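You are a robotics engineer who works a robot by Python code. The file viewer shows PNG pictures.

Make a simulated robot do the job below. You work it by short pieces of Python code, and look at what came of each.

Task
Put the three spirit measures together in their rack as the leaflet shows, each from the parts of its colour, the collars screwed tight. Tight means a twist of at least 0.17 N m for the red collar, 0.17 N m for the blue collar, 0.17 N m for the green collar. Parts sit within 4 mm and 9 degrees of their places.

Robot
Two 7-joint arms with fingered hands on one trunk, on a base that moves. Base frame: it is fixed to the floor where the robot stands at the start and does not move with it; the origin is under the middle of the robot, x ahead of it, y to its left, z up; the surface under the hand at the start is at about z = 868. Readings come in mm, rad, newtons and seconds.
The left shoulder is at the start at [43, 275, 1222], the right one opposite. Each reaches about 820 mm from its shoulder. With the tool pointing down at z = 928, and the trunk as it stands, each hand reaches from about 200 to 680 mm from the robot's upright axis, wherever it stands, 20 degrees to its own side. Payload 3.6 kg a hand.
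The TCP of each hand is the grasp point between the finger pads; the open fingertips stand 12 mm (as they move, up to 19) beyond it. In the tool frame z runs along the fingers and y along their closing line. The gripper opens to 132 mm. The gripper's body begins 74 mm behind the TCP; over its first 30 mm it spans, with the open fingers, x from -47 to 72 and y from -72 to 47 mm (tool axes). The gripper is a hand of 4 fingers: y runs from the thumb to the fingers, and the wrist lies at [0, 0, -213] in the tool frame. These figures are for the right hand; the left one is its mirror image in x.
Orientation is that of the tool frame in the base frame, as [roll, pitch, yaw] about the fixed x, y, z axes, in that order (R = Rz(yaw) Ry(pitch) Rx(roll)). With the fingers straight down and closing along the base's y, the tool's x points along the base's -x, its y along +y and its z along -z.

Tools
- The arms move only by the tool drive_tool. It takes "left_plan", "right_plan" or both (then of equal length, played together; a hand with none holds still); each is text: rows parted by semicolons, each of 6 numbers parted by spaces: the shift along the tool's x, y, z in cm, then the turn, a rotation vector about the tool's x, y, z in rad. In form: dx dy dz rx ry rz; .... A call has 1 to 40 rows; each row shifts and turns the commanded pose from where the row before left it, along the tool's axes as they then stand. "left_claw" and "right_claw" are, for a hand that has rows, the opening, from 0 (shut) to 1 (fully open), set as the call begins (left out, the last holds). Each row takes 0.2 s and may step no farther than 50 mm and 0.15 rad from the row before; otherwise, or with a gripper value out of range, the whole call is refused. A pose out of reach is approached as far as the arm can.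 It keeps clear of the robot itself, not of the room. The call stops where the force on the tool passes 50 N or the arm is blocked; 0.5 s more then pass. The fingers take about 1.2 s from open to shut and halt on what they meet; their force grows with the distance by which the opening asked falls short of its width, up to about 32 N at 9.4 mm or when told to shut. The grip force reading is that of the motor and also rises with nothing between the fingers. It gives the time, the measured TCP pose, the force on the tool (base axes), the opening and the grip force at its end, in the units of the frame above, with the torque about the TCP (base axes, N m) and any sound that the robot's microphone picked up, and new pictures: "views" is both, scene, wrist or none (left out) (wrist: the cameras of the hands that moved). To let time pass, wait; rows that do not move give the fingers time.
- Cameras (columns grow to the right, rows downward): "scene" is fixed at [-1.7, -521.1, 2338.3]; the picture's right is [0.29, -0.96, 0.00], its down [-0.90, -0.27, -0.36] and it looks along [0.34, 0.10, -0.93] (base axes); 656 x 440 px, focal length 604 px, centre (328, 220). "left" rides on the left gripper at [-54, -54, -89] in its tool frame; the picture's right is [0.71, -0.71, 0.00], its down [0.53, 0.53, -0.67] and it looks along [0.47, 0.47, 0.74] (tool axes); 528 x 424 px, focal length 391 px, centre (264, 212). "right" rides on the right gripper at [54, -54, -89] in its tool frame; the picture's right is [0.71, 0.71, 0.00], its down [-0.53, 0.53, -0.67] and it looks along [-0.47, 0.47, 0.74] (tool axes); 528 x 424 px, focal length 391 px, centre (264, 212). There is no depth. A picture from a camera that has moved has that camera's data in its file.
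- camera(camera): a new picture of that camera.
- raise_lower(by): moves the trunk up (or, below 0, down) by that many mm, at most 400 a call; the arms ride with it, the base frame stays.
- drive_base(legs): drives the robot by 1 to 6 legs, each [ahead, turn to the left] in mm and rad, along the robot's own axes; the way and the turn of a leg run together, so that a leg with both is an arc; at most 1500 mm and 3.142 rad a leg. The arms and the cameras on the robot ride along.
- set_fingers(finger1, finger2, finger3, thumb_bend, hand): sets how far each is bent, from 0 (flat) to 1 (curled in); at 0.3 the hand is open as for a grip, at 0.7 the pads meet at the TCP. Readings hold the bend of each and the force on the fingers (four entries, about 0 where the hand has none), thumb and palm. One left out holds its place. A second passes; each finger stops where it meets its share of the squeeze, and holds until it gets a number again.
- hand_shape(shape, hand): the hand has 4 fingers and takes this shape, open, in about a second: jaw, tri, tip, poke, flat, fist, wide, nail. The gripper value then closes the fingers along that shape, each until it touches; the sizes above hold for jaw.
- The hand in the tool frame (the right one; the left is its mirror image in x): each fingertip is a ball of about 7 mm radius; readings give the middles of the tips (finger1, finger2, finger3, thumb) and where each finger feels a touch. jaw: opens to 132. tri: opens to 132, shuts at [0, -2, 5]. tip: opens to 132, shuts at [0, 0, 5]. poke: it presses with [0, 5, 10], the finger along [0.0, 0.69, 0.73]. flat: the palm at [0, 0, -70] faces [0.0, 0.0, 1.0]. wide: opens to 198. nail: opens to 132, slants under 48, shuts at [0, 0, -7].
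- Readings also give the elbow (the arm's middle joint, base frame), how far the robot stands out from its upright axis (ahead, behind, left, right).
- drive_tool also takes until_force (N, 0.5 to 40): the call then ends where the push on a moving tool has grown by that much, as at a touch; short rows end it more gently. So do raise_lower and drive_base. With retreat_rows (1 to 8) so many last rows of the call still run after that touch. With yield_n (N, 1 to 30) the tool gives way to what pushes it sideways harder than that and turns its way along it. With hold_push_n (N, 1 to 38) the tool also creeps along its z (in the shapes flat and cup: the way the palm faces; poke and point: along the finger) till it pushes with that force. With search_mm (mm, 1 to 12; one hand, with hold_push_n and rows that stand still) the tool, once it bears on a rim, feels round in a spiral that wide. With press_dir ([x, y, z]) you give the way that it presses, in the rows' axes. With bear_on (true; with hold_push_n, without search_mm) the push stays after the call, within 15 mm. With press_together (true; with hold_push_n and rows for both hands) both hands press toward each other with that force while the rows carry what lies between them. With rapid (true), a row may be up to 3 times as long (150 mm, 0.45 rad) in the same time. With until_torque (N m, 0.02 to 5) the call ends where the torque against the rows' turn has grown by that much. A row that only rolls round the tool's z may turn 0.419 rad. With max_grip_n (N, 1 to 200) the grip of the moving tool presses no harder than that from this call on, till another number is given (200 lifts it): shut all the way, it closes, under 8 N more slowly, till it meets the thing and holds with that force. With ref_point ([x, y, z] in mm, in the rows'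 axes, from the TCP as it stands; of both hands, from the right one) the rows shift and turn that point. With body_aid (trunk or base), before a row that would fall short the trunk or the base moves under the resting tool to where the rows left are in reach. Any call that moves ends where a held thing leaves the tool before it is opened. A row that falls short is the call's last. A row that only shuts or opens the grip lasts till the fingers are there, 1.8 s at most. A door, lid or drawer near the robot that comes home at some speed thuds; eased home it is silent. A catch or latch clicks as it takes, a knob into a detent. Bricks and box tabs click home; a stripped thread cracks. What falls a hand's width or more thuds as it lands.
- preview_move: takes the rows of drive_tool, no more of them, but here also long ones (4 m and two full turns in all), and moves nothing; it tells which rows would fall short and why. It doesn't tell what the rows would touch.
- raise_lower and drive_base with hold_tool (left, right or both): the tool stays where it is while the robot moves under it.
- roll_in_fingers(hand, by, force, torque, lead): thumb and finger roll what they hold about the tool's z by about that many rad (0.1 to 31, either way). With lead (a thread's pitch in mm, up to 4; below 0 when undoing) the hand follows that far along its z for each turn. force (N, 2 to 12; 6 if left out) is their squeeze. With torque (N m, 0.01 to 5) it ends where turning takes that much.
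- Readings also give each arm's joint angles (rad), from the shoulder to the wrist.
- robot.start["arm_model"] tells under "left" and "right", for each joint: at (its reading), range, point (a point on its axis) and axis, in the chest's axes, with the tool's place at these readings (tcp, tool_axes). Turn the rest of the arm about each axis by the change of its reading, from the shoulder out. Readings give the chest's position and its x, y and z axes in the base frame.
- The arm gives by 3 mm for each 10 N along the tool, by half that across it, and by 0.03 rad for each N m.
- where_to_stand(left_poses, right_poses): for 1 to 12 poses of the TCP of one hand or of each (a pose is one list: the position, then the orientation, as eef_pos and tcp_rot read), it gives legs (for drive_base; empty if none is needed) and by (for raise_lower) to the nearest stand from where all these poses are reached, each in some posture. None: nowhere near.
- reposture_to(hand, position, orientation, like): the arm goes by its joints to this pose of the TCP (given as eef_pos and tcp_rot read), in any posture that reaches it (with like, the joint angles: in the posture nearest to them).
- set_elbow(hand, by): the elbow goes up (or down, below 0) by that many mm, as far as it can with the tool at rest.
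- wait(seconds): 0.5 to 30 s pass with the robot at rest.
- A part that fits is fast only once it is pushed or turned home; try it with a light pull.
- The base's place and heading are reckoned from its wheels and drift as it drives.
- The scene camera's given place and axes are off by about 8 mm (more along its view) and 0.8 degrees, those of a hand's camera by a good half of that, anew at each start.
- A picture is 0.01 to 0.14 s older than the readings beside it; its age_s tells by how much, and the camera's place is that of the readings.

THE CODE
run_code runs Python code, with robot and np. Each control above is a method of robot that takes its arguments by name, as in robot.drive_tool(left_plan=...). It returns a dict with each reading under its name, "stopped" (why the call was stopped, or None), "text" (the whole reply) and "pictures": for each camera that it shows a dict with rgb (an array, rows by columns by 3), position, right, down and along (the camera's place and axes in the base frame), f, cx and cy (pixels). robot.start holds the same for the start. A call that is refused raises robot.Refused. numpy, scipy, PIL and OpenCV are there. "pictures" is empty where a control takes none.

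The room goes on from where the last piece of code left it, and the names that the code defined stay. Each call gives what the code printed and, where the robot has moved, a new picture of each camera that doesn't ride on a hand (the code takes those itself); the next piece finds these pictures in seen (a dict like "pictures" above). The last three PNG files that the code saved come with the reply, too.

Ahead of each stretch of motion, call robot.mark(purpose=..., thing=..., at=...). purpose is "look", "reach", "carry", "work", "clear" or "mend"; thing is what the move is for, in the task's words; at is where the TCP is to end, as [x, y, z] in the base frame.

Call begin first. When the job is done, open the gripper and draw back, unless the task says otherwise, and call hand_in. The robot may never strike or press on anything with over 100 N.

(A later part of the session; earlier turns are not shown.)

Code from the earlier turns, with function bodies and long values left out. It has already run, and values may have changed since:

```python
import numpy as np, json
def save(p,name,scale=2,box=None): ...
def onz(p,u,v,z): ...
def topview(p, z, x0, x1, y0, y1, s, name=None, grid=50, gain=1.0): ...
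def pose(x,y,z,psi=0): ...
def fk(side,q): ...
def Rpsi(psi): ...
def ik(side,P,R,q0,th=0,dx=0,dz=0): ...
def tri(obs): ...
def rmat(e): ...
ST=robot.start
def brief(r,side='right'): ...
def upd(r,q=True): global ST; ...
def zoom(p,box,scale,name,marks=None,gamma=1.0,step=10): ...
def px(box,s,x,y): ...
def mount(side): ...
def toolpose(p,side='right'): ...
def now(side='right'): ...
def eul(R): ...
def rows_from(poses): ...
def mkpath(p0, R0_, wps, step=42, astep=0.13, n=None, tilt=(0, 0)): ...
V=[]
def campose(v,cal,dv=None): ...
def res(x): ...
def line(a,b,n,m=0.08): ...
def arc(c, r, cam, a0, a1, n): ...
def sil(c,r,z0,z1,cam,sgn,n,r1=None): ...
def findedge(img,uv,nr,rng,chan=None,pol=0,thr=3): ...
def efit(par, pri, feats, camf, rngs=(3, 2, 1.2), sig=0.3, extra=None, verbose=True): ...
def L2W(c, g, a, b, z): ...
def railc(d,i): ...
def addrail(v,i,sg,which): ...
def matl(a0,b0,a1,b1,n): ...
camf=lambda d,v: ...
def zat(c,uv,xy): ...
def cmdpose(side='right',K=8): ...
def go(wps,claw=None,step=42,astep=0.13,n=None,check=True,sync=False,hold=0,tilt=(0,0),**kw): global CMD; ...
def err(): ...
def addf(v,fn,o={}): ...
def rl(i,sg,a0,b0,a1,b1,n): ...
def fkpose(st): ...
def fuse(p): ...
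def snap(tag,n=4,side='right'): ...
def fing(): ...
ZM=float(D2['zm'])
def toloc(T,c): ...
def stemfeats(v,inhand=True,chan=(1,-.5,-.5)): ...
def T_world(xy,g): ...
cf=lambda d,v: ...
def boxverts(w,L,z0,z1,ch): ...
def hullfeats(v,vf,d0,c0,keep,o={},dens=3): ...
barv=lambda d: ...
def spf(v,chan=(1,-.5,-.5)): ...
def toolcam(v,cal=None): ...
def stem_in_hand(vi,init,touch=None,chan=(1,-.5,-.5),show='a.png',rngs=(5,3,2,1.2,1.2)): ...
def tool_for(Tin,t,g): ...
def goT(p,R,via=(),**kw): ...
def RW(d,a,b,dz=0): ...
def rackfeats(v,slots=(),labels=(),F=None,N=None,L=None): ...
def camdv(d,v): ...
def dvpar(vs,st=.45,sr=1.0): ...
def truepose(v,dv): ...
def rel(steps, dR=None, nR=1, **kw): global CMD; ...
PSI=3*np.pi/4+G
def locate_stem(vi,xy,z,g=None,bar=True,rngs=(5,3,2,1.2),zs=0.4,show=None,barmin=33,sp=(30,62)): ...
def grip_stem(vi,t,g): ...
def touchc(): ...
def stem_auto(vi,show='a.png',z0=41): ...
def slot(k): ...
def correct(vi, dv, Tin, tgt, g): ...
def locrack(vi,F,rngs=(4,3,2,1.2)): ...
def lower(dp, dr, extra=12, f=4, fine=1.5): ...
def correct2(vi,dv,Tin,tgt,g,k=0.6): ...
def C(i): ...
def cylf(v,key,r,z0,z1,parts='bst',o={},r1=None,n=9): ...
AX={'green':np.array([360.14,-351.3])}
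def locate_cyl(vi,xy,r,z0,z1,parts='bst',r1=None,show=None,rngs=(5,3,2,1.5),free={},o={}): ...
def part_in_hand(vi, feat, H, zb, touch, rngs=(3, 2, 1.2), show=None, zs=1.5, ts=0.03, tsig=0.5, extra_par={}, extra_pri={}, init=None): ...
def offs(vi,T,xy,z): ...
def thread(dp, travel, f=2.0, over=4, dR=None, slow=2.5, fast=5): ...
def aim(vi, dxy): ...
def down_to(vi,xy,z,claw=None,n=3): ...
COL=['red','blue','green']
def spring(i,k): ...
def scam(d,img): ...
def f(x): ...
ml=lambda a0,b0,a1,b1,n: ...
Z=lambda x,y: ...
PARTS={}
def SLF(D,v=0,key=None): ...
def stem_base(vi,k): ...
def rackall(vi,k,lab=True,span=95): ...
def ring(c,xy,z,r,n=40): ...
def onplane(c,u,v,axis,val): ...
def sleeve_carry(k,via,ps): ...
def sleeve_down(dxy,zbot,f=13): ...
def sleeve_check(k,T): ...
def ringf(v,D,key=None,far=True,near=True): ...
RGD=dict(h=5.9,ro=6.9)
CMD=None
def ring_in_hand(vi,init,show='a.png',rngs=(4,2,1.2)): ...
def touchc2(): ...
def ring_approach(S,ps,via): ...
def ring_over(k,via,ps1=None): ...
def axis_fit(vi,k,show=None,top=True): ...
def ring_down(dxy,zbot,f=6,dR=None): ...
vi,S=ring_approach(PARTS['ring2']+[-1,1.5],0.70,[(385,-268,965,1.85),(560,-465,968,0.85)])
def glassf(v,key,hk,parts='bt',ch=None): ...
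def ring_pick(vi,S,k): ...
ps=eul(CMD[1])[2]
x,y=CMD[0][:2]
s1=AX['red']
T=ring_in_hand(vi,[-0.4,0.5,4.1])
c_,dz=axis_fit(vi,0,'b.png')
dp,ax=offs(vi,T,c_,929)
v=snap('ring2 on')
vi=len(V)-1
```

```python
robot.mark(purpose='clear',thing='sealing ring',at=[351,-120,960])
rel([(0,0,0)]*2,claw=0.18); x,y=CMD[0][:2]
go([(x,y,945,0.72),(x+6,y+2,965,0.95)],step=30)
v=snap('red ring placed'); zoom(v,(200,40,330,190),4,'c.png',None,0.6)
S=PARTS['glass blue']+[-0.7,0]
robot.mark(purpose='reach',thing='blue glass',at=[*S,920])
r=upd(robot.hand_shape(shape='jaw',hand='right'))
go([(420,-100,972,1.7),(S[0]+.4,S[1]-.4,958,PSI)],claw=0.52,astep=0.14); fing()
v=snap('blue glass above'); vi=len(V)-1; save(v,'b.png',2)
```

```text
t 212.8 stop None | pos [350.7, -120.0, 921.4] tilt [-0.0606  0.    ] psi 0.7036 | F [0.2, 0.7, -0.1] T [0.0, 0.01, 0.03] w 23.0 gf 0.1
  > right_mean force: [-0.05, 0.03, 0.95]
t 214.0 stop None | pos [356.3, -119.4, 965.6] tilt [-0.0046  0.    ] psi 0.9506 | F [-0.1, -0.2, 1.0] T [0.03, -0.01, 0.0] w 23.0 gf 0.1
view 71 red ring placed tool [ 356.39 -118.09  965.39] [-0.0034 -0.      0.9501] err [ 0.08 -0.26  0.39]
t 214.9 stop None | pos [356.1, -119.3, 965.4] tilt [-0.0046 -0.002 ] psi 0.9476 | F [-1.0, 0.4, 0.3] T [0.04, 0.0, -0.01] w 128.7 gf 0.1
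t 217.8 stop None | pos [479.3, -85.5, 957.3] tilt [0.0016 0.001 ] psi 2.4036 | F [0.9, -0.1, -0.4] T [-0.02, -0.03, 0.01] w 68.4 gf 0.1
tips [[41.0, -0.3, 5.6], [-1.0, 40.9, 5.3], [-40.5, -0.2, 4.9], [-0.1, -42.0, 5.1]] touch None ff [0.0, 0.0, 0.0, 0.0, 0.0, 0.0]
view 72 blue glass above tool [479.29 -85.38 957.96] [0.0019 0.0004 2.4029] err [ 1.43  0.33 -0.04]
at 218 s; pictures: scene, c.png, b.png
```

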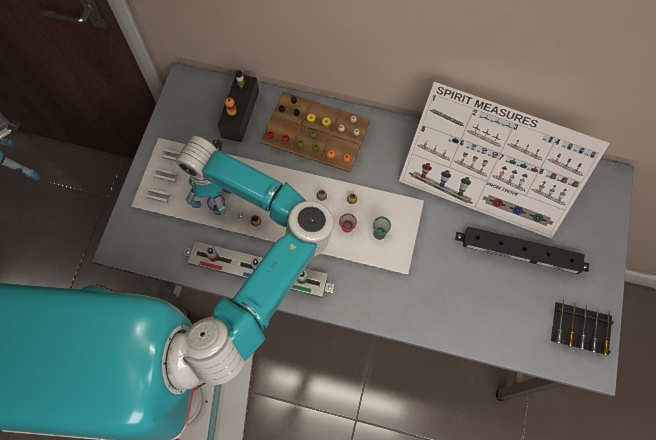

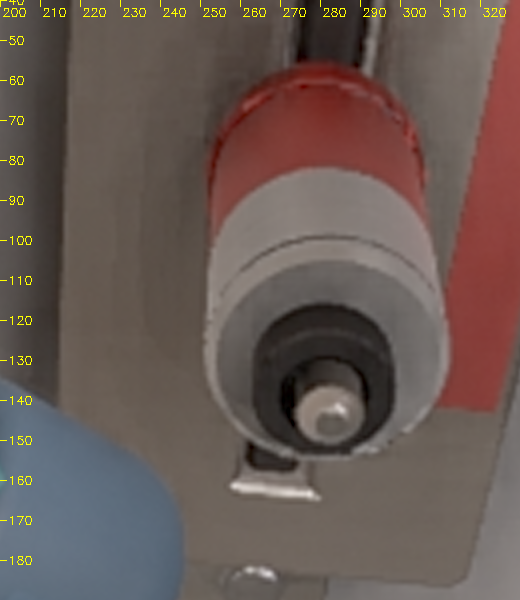

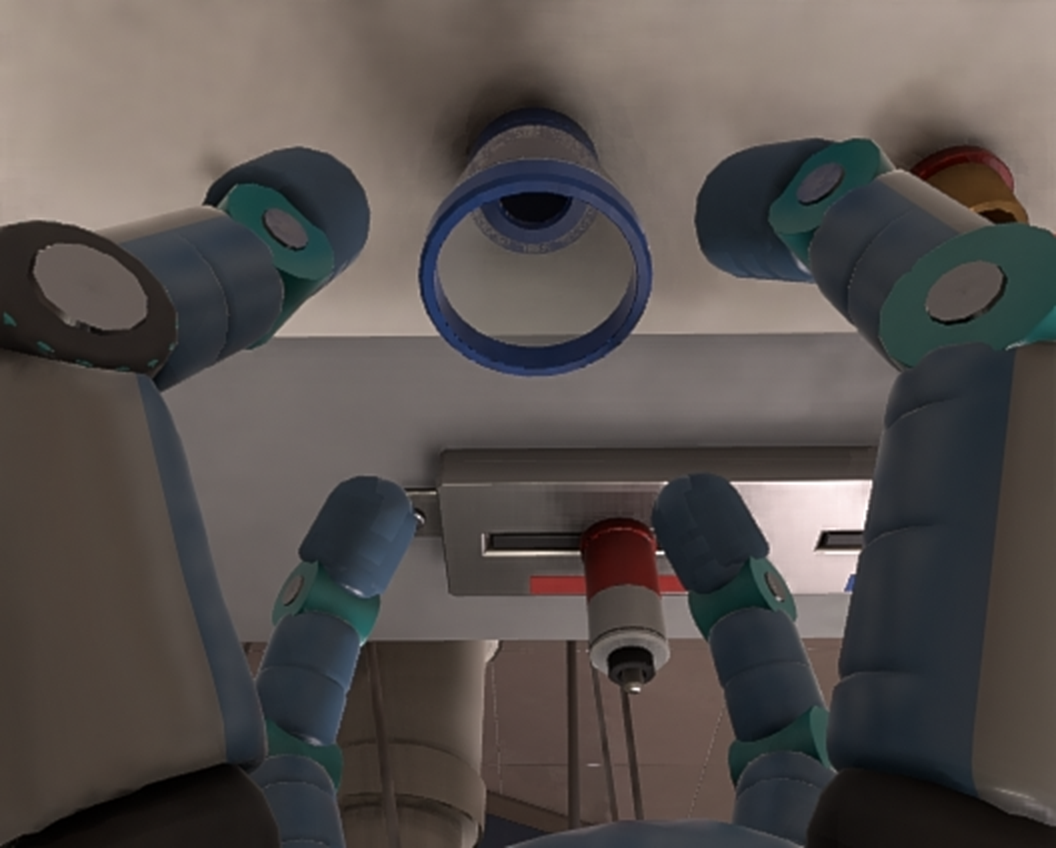

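```python
def GF(v,key,D,hk='h',parts='btnis',chan=None):
    g=lambda d,k:(d[k] if (key is not None and k in d) else D[k]); P=(lambda d,z:[0,0,z]) if key is None else (lambda d,z:[*d[key],ZM+z])
    o={} if chan is None else dict(chan=chan); F=[]
    if 'b' in parts: F.append((v,lambda d,c:arc(P(d,.4),g(d,'rb'),c,115,245,15),o))
    if 't' in parts: F.append((v,lambda d,c:arc(P(d,g(d,hk)-g(d,'ch')),g(d,'rt'),c,-85,85,25),o))
    if 'T' in parts: F.append((v,lambda d,c:arc(P(d,g(d,hk)-g(d,'ch')),g(d,'rt'),c,-22,22,9),o)); F+=[(v,lambda d,c,a=a:arc(P(d,g(d,hk)-g(d,'ch')),g(d,'rt'),c,a*72,a*100,6),o) for a in(1,-1)]
    if 'n' in parts: F.append((v,lambda d,c:arc(P(d,g(d,hk)-g(d,'hr')),g(d,'rt'),c,125,235,15),o))
    if 'N' in parts: F.append((v,lambda d,c:arc(P(d,g(d,hk)-g(d,'hr')),g(d,'rt'),c,163,197,7),o))
    if 'i' in parts: F.append((v,lambda d,c:arc(P(d,g(d,hk)-g(d,'hr')),g(d,'ri'),c,-60,60,15),o)); F.append((v,lambda d,c:arc(P(d,g(d,hk)),g(d,'ri2'),c,125,235,15),o))
    return F
c=C(vi); print([ (z,onz(c,535.5/2,275/2,z).round(1), np.linalg.norm(onz(c,418/2,275/2,z)-onz(c,653/2,275/2,z)).round(1)) for z in(910,915,920)])
GD=dict(rb=15.,rt=22.,ch=1.,hr=7.,ri=19.3,ri2=19.3,h=52.)
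par=dict(GD,c=np.array([478.,-85.5]))
pri=dict(c=(par['c'],3),rb=(15,1),rt=(22,.3),ch=(1,.5),hr=(7,1),ri=(19.3,1),ri2=(19.3,1),h=(52,4))
d,info=efit(par,pri,GF(vi,'c',GD,chan=[-.5,-.5,1]),lambda d,v:C(v),rngs=(7,5,3,2,1.2)); print({k:np.round(x,2) for k,x in d.items()})
zoom(V[vi],(195,45,340,200),5,'a.png',info['marks'][vi],0.6)
```

```text
[(910, array([476.3, -86.3, 910. ]), np.float64(47.1)), (915, array([479.3, -86.1, 915. ]), np.float64(45.4)), (920, array([482.3, -85.9, 920. ]), np.float64(43.6))]
n 85 med|r| 0.105 rms 0.184 cost 14.5
{'rb': np.float64(15.59), 'rt': np.float64(22.24), 'ch': np.float64(1.34), 'hr': np.float64(8.18), 'ri': np.float64(19.64), 'ri2': np.float64(19.66), 'h': np.float64(52.96), 'c': array([477.79, -86.21])}
at 218 s; pictures: a.png
```

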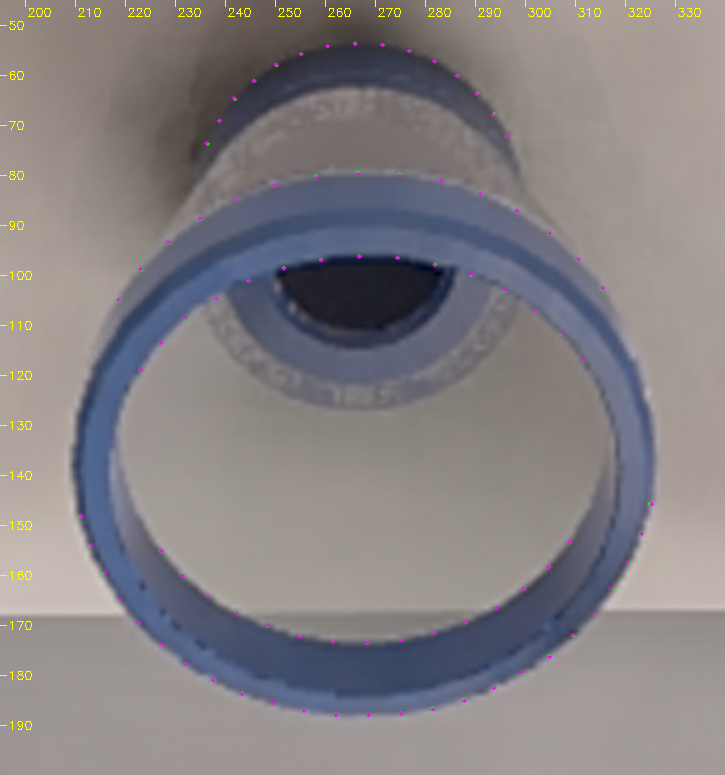

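```python
GD={k:float(d[k]) for k in GD}; GH={'blue':GD['h']}
down_to(vi,d['c'],920.3,claw=0.42)
rel([(0,0,0)]*5,claw=0.0,max_grip_n=11); fing(); assert 36<ST['right_width']<46
v=snap('blue glass grip'); zb=v['tp'][2]-ZM; print(zb)
def glass_over(k,zb,via,ps,H):
    s1=AX[COL[k]]; robot.mark(purpose='carry',thing=COL[k]+' glass',at=[*s1,913+zb]); x,y=CMD[0][:2]
    go([(x,y,ZM+zb+25,ps),(x,y,935+zb,ps)]+[(a,b,950+zb,p) for a,b,p in via]+[(s1[0]+12,s1[1]+np.sign(y-s1[1])*10,948+zb,PSI),(s1[0]+.4,s1[1]-.2,940+zb,PSI)],step=38); fing()
    v=snap('glass over'); vi=len(V)-1; save(v,'b.png',2); return vi
vi=glass_over(1,zb,[(440,-135,PSI)],PSI,53); print(ST['right_joint angles'])
```

```text
t 218.8 stop None | pos [477.6, -87.2, 920.8] tilt [0.0006 0.003 ] psi 2.3986 | F [-0.2, 0.8, 0.0] T [-0.03, -0.01, 0.03] w 54.5 gf 0.1
t 220.3 stop None | pos [477.7, -87.3, 920.9] tilt [0.0006 0.003 ] psi 2.3986 | F [-0.4, -0.5, -0.9] T [0.02, 0.03, 0.0] w 41.3 gf 11.3
  > right_mean force: [0.09, -0.09, 0.14]
tips [[27.3, 0.7, 5.1], [0.0, 26.3, 5.3], [-26.3, 0.1, 4.2], [0.0, -26.2, 5.6]] touch [[22.8, -1.0, 4.9], [0.5, 22.3, 5.4], [-21.8, 1.3, 5.0], [0.4, -21.9, 4.8]] ff [9.0, 9.7, 9.2, 0.0, 9.9, 0.0]
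view 73 blue glass grip tool [476.88 -86.7  921.33] [0.0003 0.0027 2.3994] err [-0.85 -0.07  0.33]
56.66130129886801
t 222.6 stop None | pos [356.5, -237.2, 995.6] tilt [-0.0006  0.005 ] psi 2.3986 | F [0.1, 1.1, -0.1] T [0.01, -0.01, 0.03] w 41.3 gf 10.5
tips [[27.3, 0.7, 5.1], [0.0, 26.3, 5.3], [-26.3, 0.1, 4.2], [0.0, -26.2, 5.6]] touch [[23.1, -1.1, 5.4], [-0.1, 22.3, 5.3], [-20.9, 0.8, 4.8], [-0.2, -22.5, 4.7]] ff [9.0, 9.8, 8.8, 0.0, 9.9, 0.0]
view 74 glass over tool [ 356.12 -237.22  994.84] [-0.0007  0.0032  2.399 ] err [ 0.8  -1.47 -1.82]
[0.946, 1.41, -0.88, 2.449, -1.573, 1.559, 0.63]
at 223 s; pictures: scene, b.png
```

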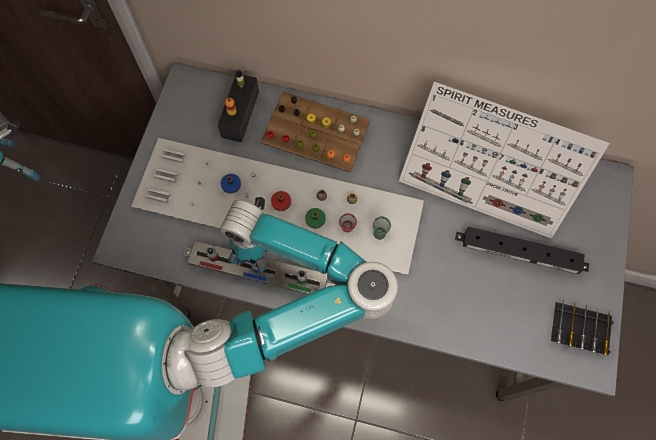

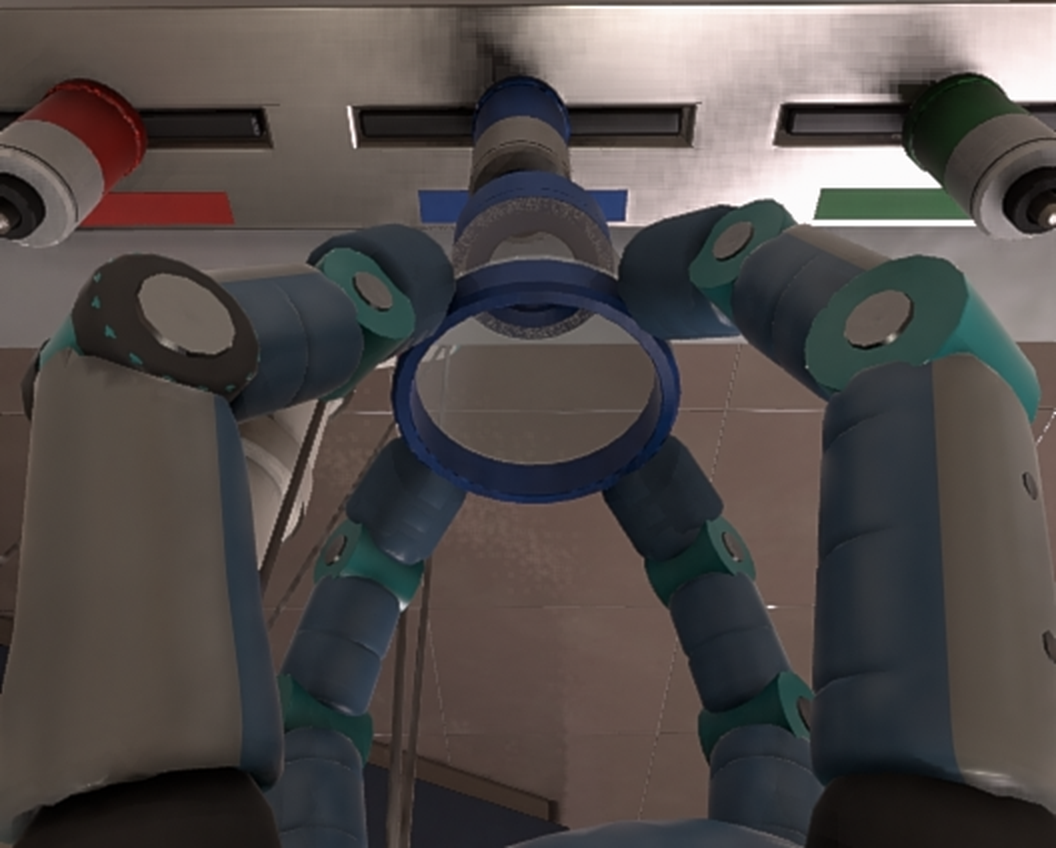

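```python
CH={'red':[1,-.5,-.5],'blue':[-.5,-.5,1],'green':[-.5,1,-.5]}
def glass_in_hand(vi,col,zb,show='a.png',init=None,rngs=(5,3,2,1.2)):
    D=dict(GD,h=GH[col]); tc_=touchc(); tc_[2]+=2.8
    return part_in_hand(vi,GF(0,None,D,parts='btNi',chan=CH[col]),D['h'],zb,tc_,show=show,init=init if init is not None else [*tc_[:2],zb,0,0],rngs=rngs)
def sleeve_axis(vi,k,top=True):
    c0=C(vi); zs=877.4
    F=[(0,lambda d,c:arc([*d['c'],zs+22],12.05,c,115,245,14),{}),(0,lambda d,c:arc([*d['c'],873.6],12.77,c,125,235,12),{})]+[(0,lambda d,c,a=a:sil(d['c'],12.05,zs+5,zs+24,c,a,10),{}) for a in(1,-1)]
    d,info=efit(dict(c=AX[COL[k]].copy()),dict(c=(AX[COL[k]],2)),F,lambda d,v:c0,rngs=(3,2,1.2)); print('sleeve',d['c'].round(2),'vs',AX[COL[k]].round(2)); return d['c']
T0=glass_in_hand(vi-1,'blue',zb,show=None)
T=glass_in_hand(vi,'blue',zb-0.5)
locrack(vi,rackall(vi,1,False)+rackfeats(vi,[],[(1,'LR'),(0,'FN'),(2,'FN')]),rngs=(6,4,2,1.2)); c_=sleeve_axis(vi,1)
dp,ax=offs(vi,T,c_,929); print(dp,'true-cmd',V[vi]['tp']+V[vi]['dv'][:3]-CMD[0])
```

```text
n 76 med|r| 0.165 rms 0.416 cost 34.4
bottom [-0.08  0.05 55.48] [0.06 0.06 0.07] tilt [-0.0051 -0.0064] [0.0012 0.0012] top [0.25 0.32 2.52] touch [ 1.1  -0.1   7.85] {}
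n 74 med|r| 0.164 rms 0.428 cost 33.9
bottom [ 0.13 -0.17 55.34] [0.07 0.06 0.07] tilt [-0.0066 -0.0048] [0.0012 0.0013] top [0.39 0.18 2.38] touch [ 1.1  -0.1   7.85] {}
n 109 med|r| 0.182 rms 0.309 cost 38.3
dv [ 0.3  -0.21  1.01  0.37  0.28 -0.87]
n 45 med|r| 0.268 rms 0.399 cost 19.8
sleeve [ 355.52 -235.16] vs [ 354.92 -235.55]
part bottom [ 356.78 -237.47  940.51] axis [-0.0034 -0.0068  1.    ] target [ 355.52 -235.16]
[ -1.26024569   2.30336434 -11.51237902] true-cmd [ 1.10220662 -1.6795827  -0.80890165]
at 223 s; pictures: a.png
```

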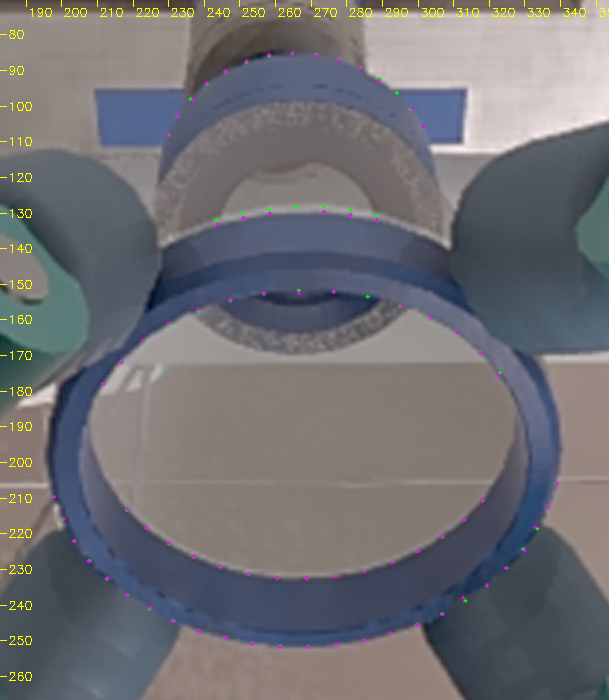

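```python
rel([(-0.4,0.8,-4.5),(-0.2,0.5,-5),(0,0,-3.5)])
v=snap('glass near'); vi=len(V)-1
T=glass_in_hand(vi,'blue',55.3,show=None)
locrack(vi,rackall(vi,1,False)+rackfeats(vi,[],[(0,'FN'),(2,'FN')]),rngs=(6,4,2,1.2))
dp,ax=offs(vi,T,c_,929); print(dp,'true-cmd',V[vi]['tp']+V[vi]['dv'][:3]-CMD[0]); zoom(v,(200,40,330,180),5,'a.png',None,0.6)
```

```text
t 223.5 stop None | pos [353.8, -235.9, 982.9] tilt [0.0026 0.003 ] psi 2.3986 | F [-0.8, -0.7, 0.5] T [-0.02, 0.01, 0.01] w 41.3 gf 11.2
view 75 glass near tool [ 354.05 -235.72  983.36] [0.0026 0.0027 2.3992] err [-0.67 -1.27 -0.31]
n 75 med|r| 0.191 rms 0.434 cost 34.5
bottom [ 0.15 -0.12 55.4 ] [0.07 0.06 0.07] tilt [-0.0062 -0.0037] [0.0013 0.0013] top [0.34 0.21 2.44] touch [0.2  0.5  7.85] {}
n 110 med|r| 0.209 rms 0.333 cost 42.5
dv [ 0.51  0.51  0.51 -0.24 -0.05 -1.29]
part bottom [ 354.78 -235.44  928.46] axis [-0.0018 -0.0031  1.    ] target [ 355.52 -235.16]
[0.74142433 0.28034645 0.53842139] true-cmd [-0.15308964 -0.76573033  0.20030891]
at 224 s; pictures: scene, a.png
```

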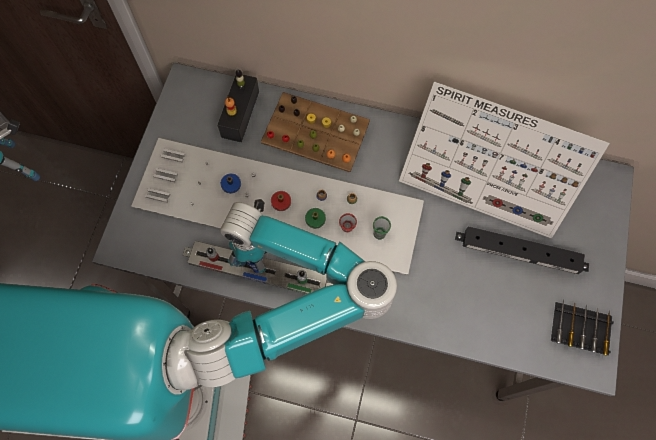

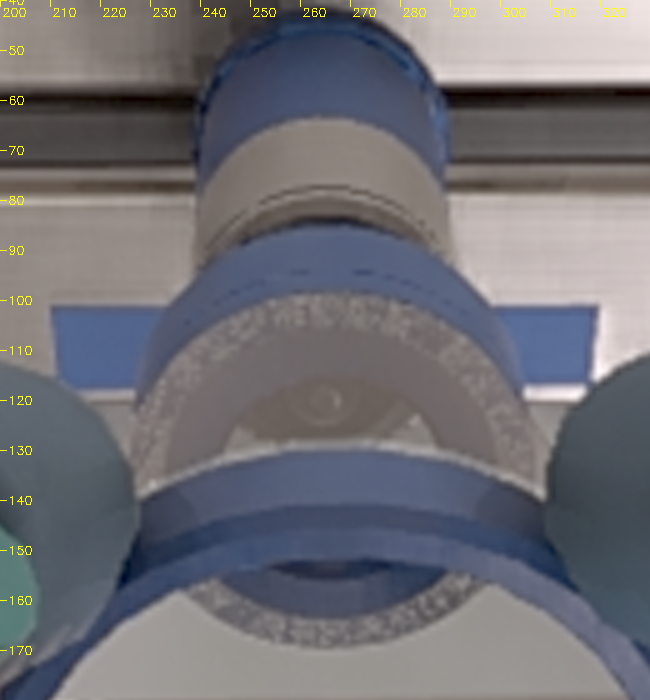

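```python
robot.mark(purpose='work',thing='blue glass',at=[*AX['blue'],966])
rel([(0.5,0.1,-2)]+[(0,0,-2.5)]*3+[(0,0,-1.5)]*12,until_force=13); fing()
v=snap('glass on'); vi=len(V)-1
T=glass_in_hand(vi,'blue',54.5,show=None)
locrack(vi,rackall(vi,1,False)+rackfeats(vi,[],[(0,'FN'),(2,'FN')]),rngs=(6,4,2,1.2))
dp,ax=offs(vi,T,c_,929); save(v,'a.png',2)
```

```text
t 227.1 stop stopped in row 15 (right hand): the force on the tool changed by as much as was asked; the commanded pose now lies on the row's line, as far along as the tool got | pos [355.4, -235.5, 964.1] tilt [-0.0036  0.006 ] psi 2.4026 | F [0.5, -0.1, 3.7] T [0.01, 0.03, -0.01] w 41.9 gf 10.7
  > heard: snap
  > stopped in row 15 (right hand): the force on the tool changed by as much as was asked; the commanded pose now lies on the row's line, as far along as the tool got
tips [[26.2, -0.7, 3.9], [-0.2, 26.2, 3.9], [-26.3, 0.6, 4.1], [0.0, -26.2, 5.6]] touch [[22.7, -0.9, 3.3], [-0.3, 21.8, 4.9], [-21.9, 0.3, 4.4], [0.1, -21.7, 4.7]] ff [10.4, 11.2, 10.4, 0.0, 11.1, 0.1]
view 76 glass on tool [ 355.13 -234.66  964.38] [-0.0033  0.0066  2.4016] err None
n 75 med|r| 0.197 rms 0.441 cost 37.5
bottom [-0.16  0.54 55.04] [0.07 0.08 0.07] tilt [ 0.0065 -0.0073] [0.0014 0.0013] top [0.23 0.19 2.08] touch [0.4  0.05 7.12] {}
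n 90 med|r| 0.201 rms 0.449 cost 46.3
dv [-0.    0.36  0.63 -0.06  0.49 -1.36]
part bottom [ 355.01 -234.7   909.96] axis [0.0032 0.002  1.    ] target [ 355.52 -235.16]
at 227 s; pictures: scene, a.png
```

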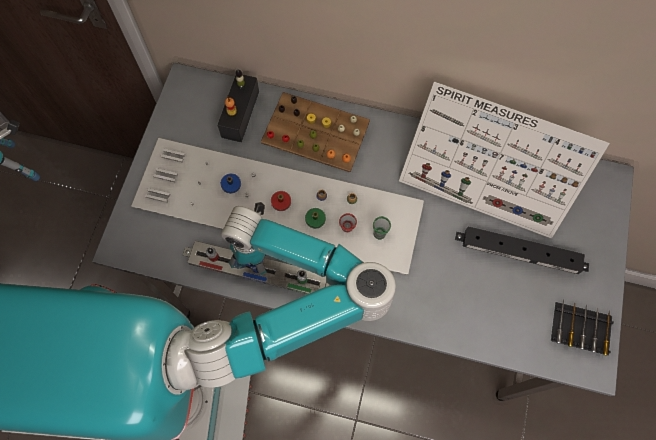

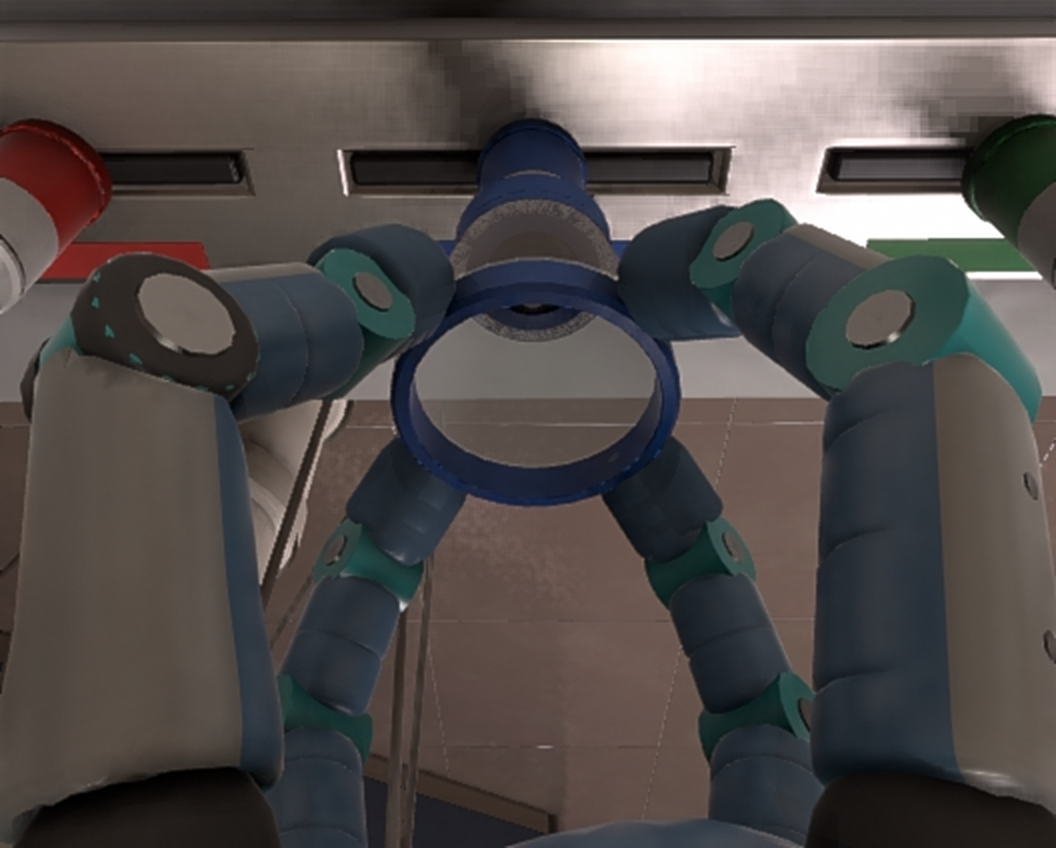

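```python
import inspect
p=robot.camera(camera='scene')['pictures']['scene']; save(p,'a.png',2)
```

```text
at 227 s; pictures: a.png
```

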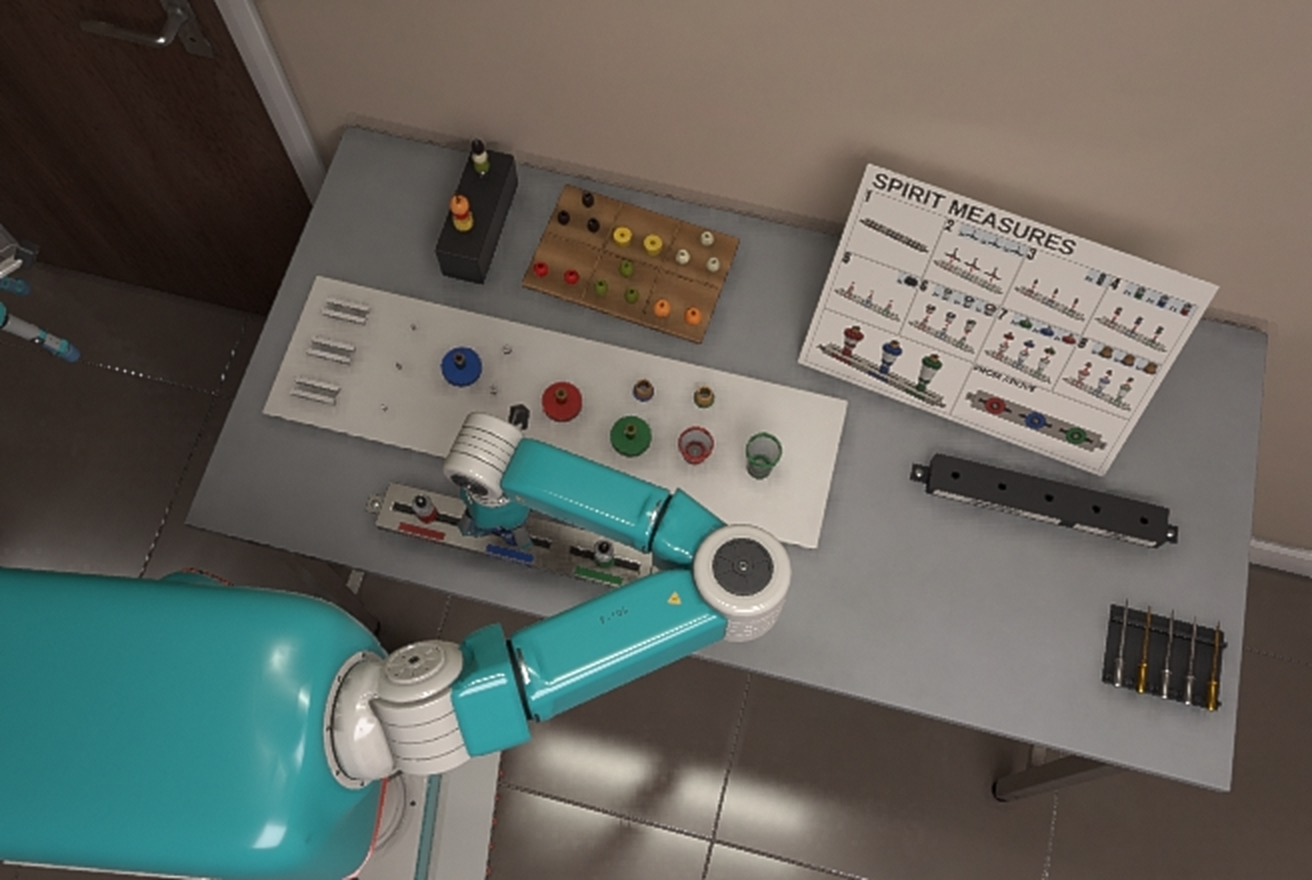

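```python
print([(i,V[i]['tag'],V[i]['tp'].round(1)) for i in range(70,len(V))])
robot.mark(purpose='clear',thing='blue glass',at=[355.3,-235,1000])
r=rel([(0,0,0)]*2,claw=0.52)
xy=PARTS['glass red']
robot.mark(purpose='reach',thing='red glass',at=[*xy,906])
x,y=CMD[0][:2]
r=go([(x,y,985,PSI),(x+12,y-10,1002,PSI),(450,-335,995,PSI),(xy[0]-10,xy[1]+10,965,PSI),(xy[0],xy[1],948,PSI)],step=40)
v=snap('red glass hover'); save(v,'a.png',2)
```

```text
[(70, 'ring2 on', array([ 350.9, -120. ,  922. ])), (71, 'red ring placed', array([ 356.4, -118.1,  965.4])), (72, 'blue glass above', array([479.3, -85.4, 958. ])), (73, 'blue glass grip', array([476.9, -86.7, 921.3])), (74, 'glass over', array([ 356.1, -237.2,  994.8])), (75, 'glass near', array([ 354.1, -235.7,  983.4])), (76, 'glass on', array([ 355.1, -234.7,  964.4]))]
t 229.5 stop None | pos [356.7, -234.2, 964.6] tilt [-0.0036  0.005 ] psi 2.4006 | F [-0.7, -0.4, 0.7] T [-0.02, 0.0, 0.02] w 68.5 gf 0.0
  > right_mean force: [-0.14, 0.04, 0.79]
t 231.7 stop None | pos [531.2, -422.0, 948.8] tilt [ 0.0036 -0.002 ] psi 2.4016 | F [0.0, -0.8, -0.6] T [-0.03, 0.01, 0.0] w 68.6 gf 0.0
view 77 red glass hover tool [ 530.84 -421.74  948.78] [ 0.0045 -0.0026  2.4006] err [ 0.61 -2.43  0.78]
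at 232 s; pictures: scene, a.png
```

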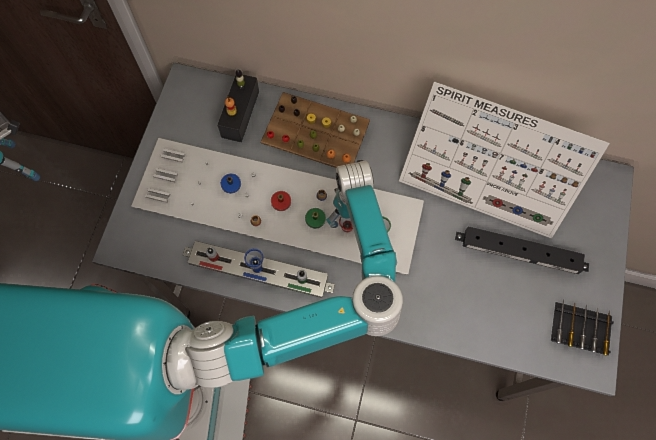

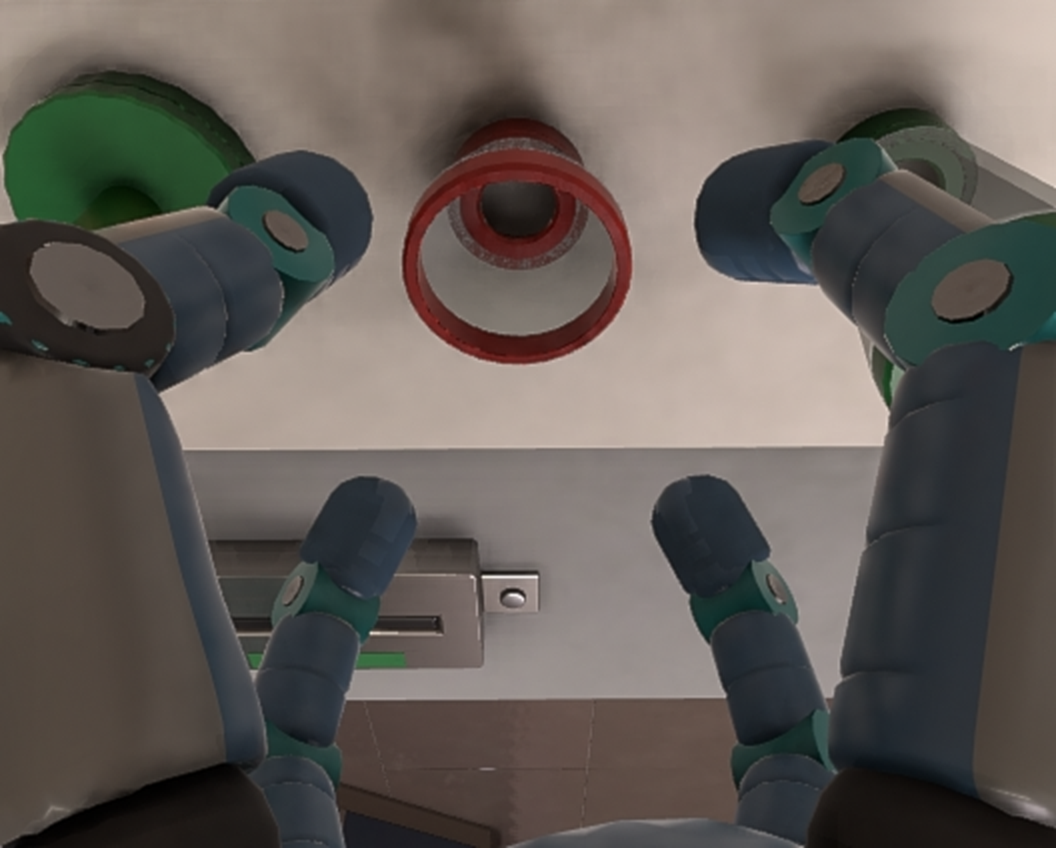

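```python
vi=77
best=None
for h0 in (36,39,42,45):
    D=dict(GD,h=h0)
    par=dict(c=PARTS['glass red'].copy(),h=float(h0),rt=GD['rt'],rb=GD['rb'])
    pri=dict(c=(par['c'].copy(),3),h=(h0,4),rt=(GD['rt'],.15),rb=(GD['rb'],.15))
    d,info=efit(par,pri,GF(vi,'c',D,chan=CH['red']),lambda d,v:C(v),rngs=(7,5,3,2,1.2))
    print({k:np.round(x,2) for k,x in d.items()})
    sc=np.median(np.abs(np.concatenate(info['r'])))
    if best is None or sc<best[0]: best=(sc,d,info)
sc,d,info=best
m=info['marks'][vi][0]; x0,y0=m.min(0)-15; x1,y1=m.max(0)+15
zoom(V[vi],(x0,y0,x1,y1),5,'a.png',info['marks'][vi],0.7)
```

```text
n 85 med|r| 0.132 rms 0.233 cost 20.5
{'c': array([ 529.8 , -418.96]), 'h': np.float64(40.85), 'rt': np.float64(22.1), 'rb': np.float64(15.51)}
n 85 med|r| 0.131 rms 0.233 cost 19.9
{'c': array([ 529.81, -418.96]), 'h': np.float64(40.86), 'rt': np.float64(22.1), 'rb': np.float64(15.51)}
n 85 med|r| 0.131 rms 0.233 cost 19.8
{'c': array([ 529.81, -418.96]), 'h': np.float64(40.86), 'rt': np.float64(22.1), 'rb': np.float64(15.51)}
n 85 med|r| 0.13 rms 0.233 cost 20.3
{'c': array([ 529.81, -418.96]), 'h': np.float64(40.87), 'rt': np.float64(22.1), 'rb': np.float64(15.5)}
at 232 s; pictures: a.png
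```

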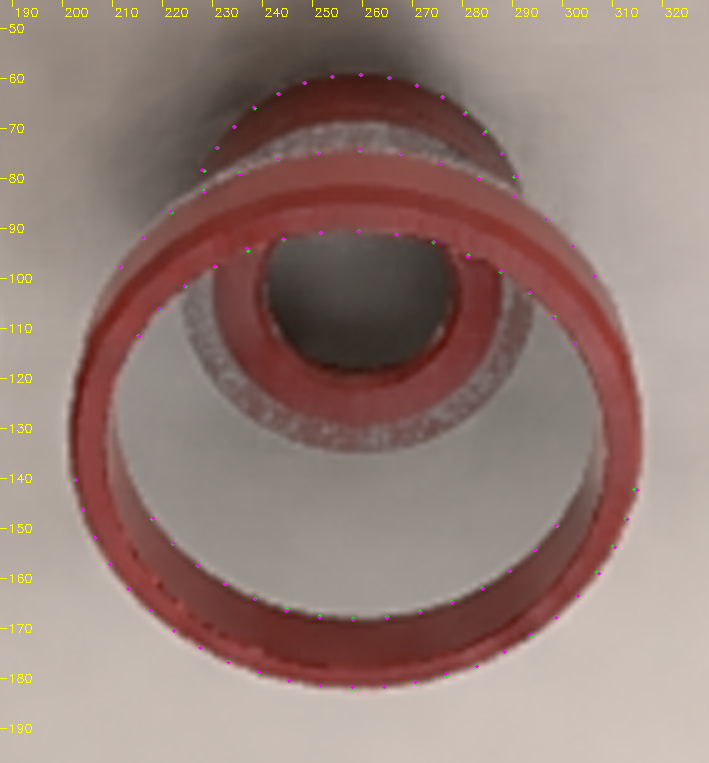

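```python
GH['red']=41.0; xy=d['c'].copy()
r=down_to(77,xy,ZM+41+2.6,claw=0.42)
r=rel([(0,0,0)],claw=0,max_grip_n=11); fing()
v=snap('red glass grip'); save(v,'b.png',2)
T=glass_in_hand(len(V)-1,'red',41+2.4)
```

```text
t 232.7 stop None | pos [531.4, -419.5, 909.4] tilt [ 0.0036 -0.001 ] psi 2.4006 | F [0.8, -0.3, 0.4] T [0.01, -0.02, 0.01] w 55.4 gf 0.0
t 233.8 stop None | pos [531.5, -419.4, 909.7] tilt [ 0.0036 -0.001 ] psi 2.4006 | F [-0.7, 0.2, -0.5] T [0.0, 0.01, 0.01] w 40.8 gf 11.1
  > right_mean force: [0.22, -0.06, 0.1]
tips [[25.3, -0.2, 5.0], [0.1, 26.0, 5.1], [-27.0, -0.6, 5.7], [0.2, -25.9, 5.6]] touch [[22.3, 0.4, 4.6], [-1.3, 22.6, 4.5], [-21.4, 0.1, 5.3], [1.2, -22.1, 5.3]] ff [6.5, 6.4, 6.7, 0.0, 6.3, 0.0]
view 78 red glass grip tool [ 530.61 -419.48  909.22] [ 0.0047 -0.0008  2.4008] err [ 0.65 -0.79  0.25]
n 77 med|r| 0.241 rms 0.484 cost 45.6
bottom [-0.17  0.49 44.04] [0.06 0.07 0.08] tilt [ 0.0017 -0.0001] [0.0015 0.0014] top [-0.17  0.42  3.04] touch [0.45 0.25 7.72] {}
at 234 s; pictures: scene, b.png, a.png
```

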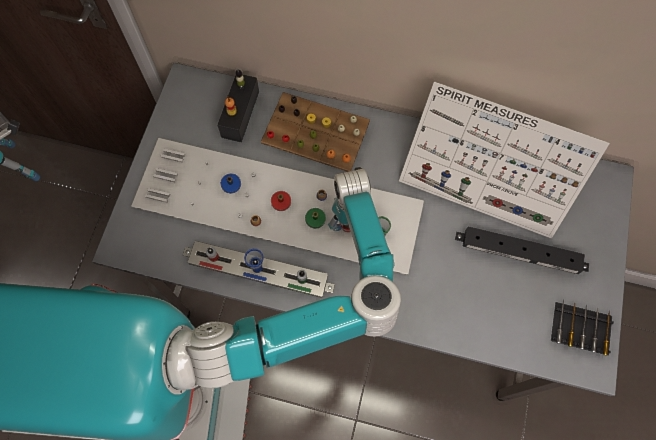

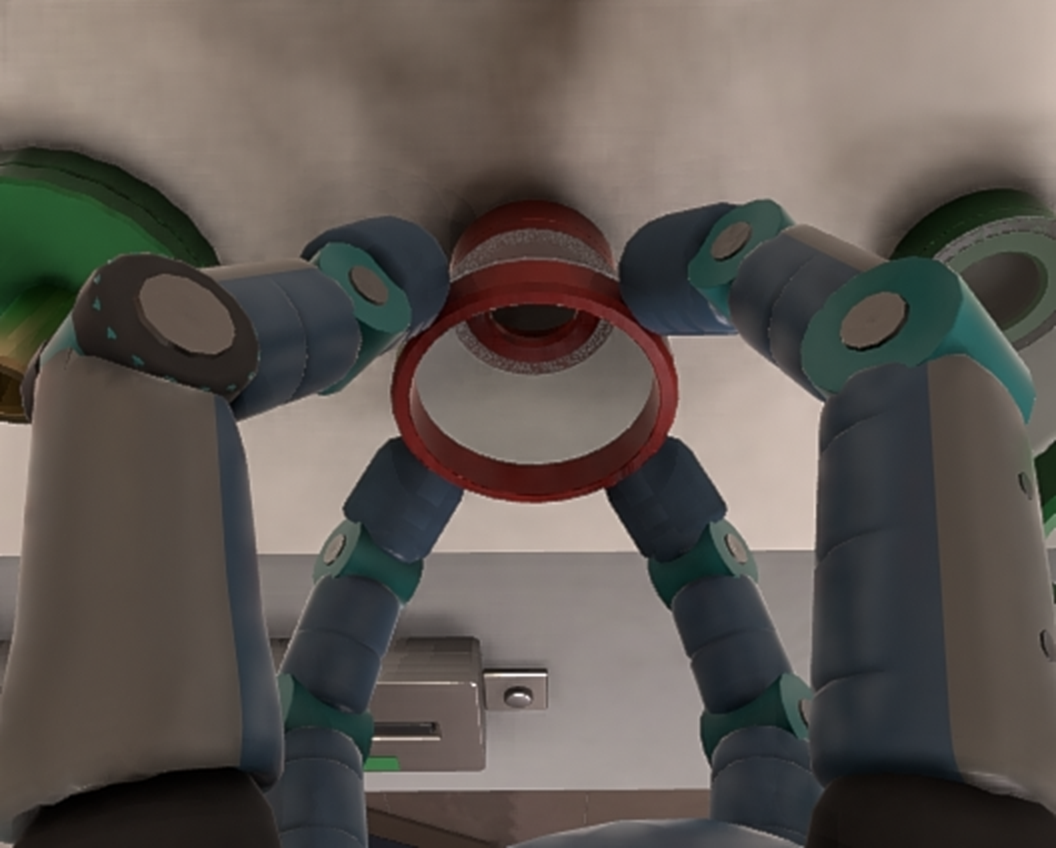

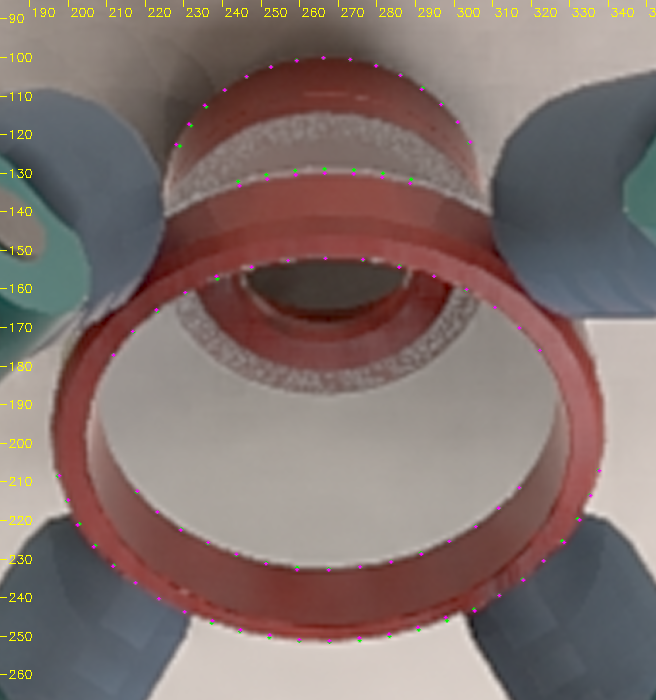

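```python
zb=44.0
vi=glass_over(0,zb,[(490,-330,PSI),(425,-200,PSI)],PSI,41)
T=glass_in_hand(vi,'red',zb)
locrack(vi,rackall(vi,0)); c=sleeve_axis(vi,0); dp,ax=offs(vi,T,c,928); print(dp)
```

```text
t 236.9 stop None | pos [349.3, -121.1, 982.6] tilt [-0.0006 -0.004 ] psi 2.4006 | F [0.5, -0.2, -0.9] T [0.0, -0.03, 0.03] w 40.5 gf 11.0
tips [[25.3, -0.2, 5.0], [0.3, 25.6, 4.8], [-26.1, 0.0, 4.8], [0.2, -25.9, 5.6]] touch [[22.1, -0.2, 5.3], [-0.8, 22.0, 5.4], [-22.5, -0.3, 4.3], [0.6, -22.6, 5.3]] ff [9.5, 9.2, 9.8, 0.1, 9.2, 0.0]
view 79 glass over tool [ 349.84 -120.82  983.03] [ 0.0007 -0.0044  2.4   ] err [-0.11 -0.05 -0.97]
n 77 med|r| 0.234 rms 0.468 cost 41.8
bottom [-0.19  0.25 43.24] [0.06 0.06 0.07] tilt [ 0.0038 -0.0049] [0.0016 0.0015] top [0.01 0.1  2.24] touch [-0.2  -0.3   7.88] {}
n 82 med|r| 0.193 rms 0.38 cost 33.4
dv [ 0.91 -0.35  0.32 -0.33  0.23 -0.78]
n 44 med|r| 0.314 rms 0.497 cost 28.4
sleeve [ 350.31 -120.51] vs [ 349.55 -120.58]
part bottom [ 350.27 -121.13  940.12] axis [ 0.0101 -0.0026  0.9999] target [ 350.31 -120.51]
[  0.04454926   0.61946676 -12.12145634]
at 237 s; pictures: scene, b.png, a.png
```

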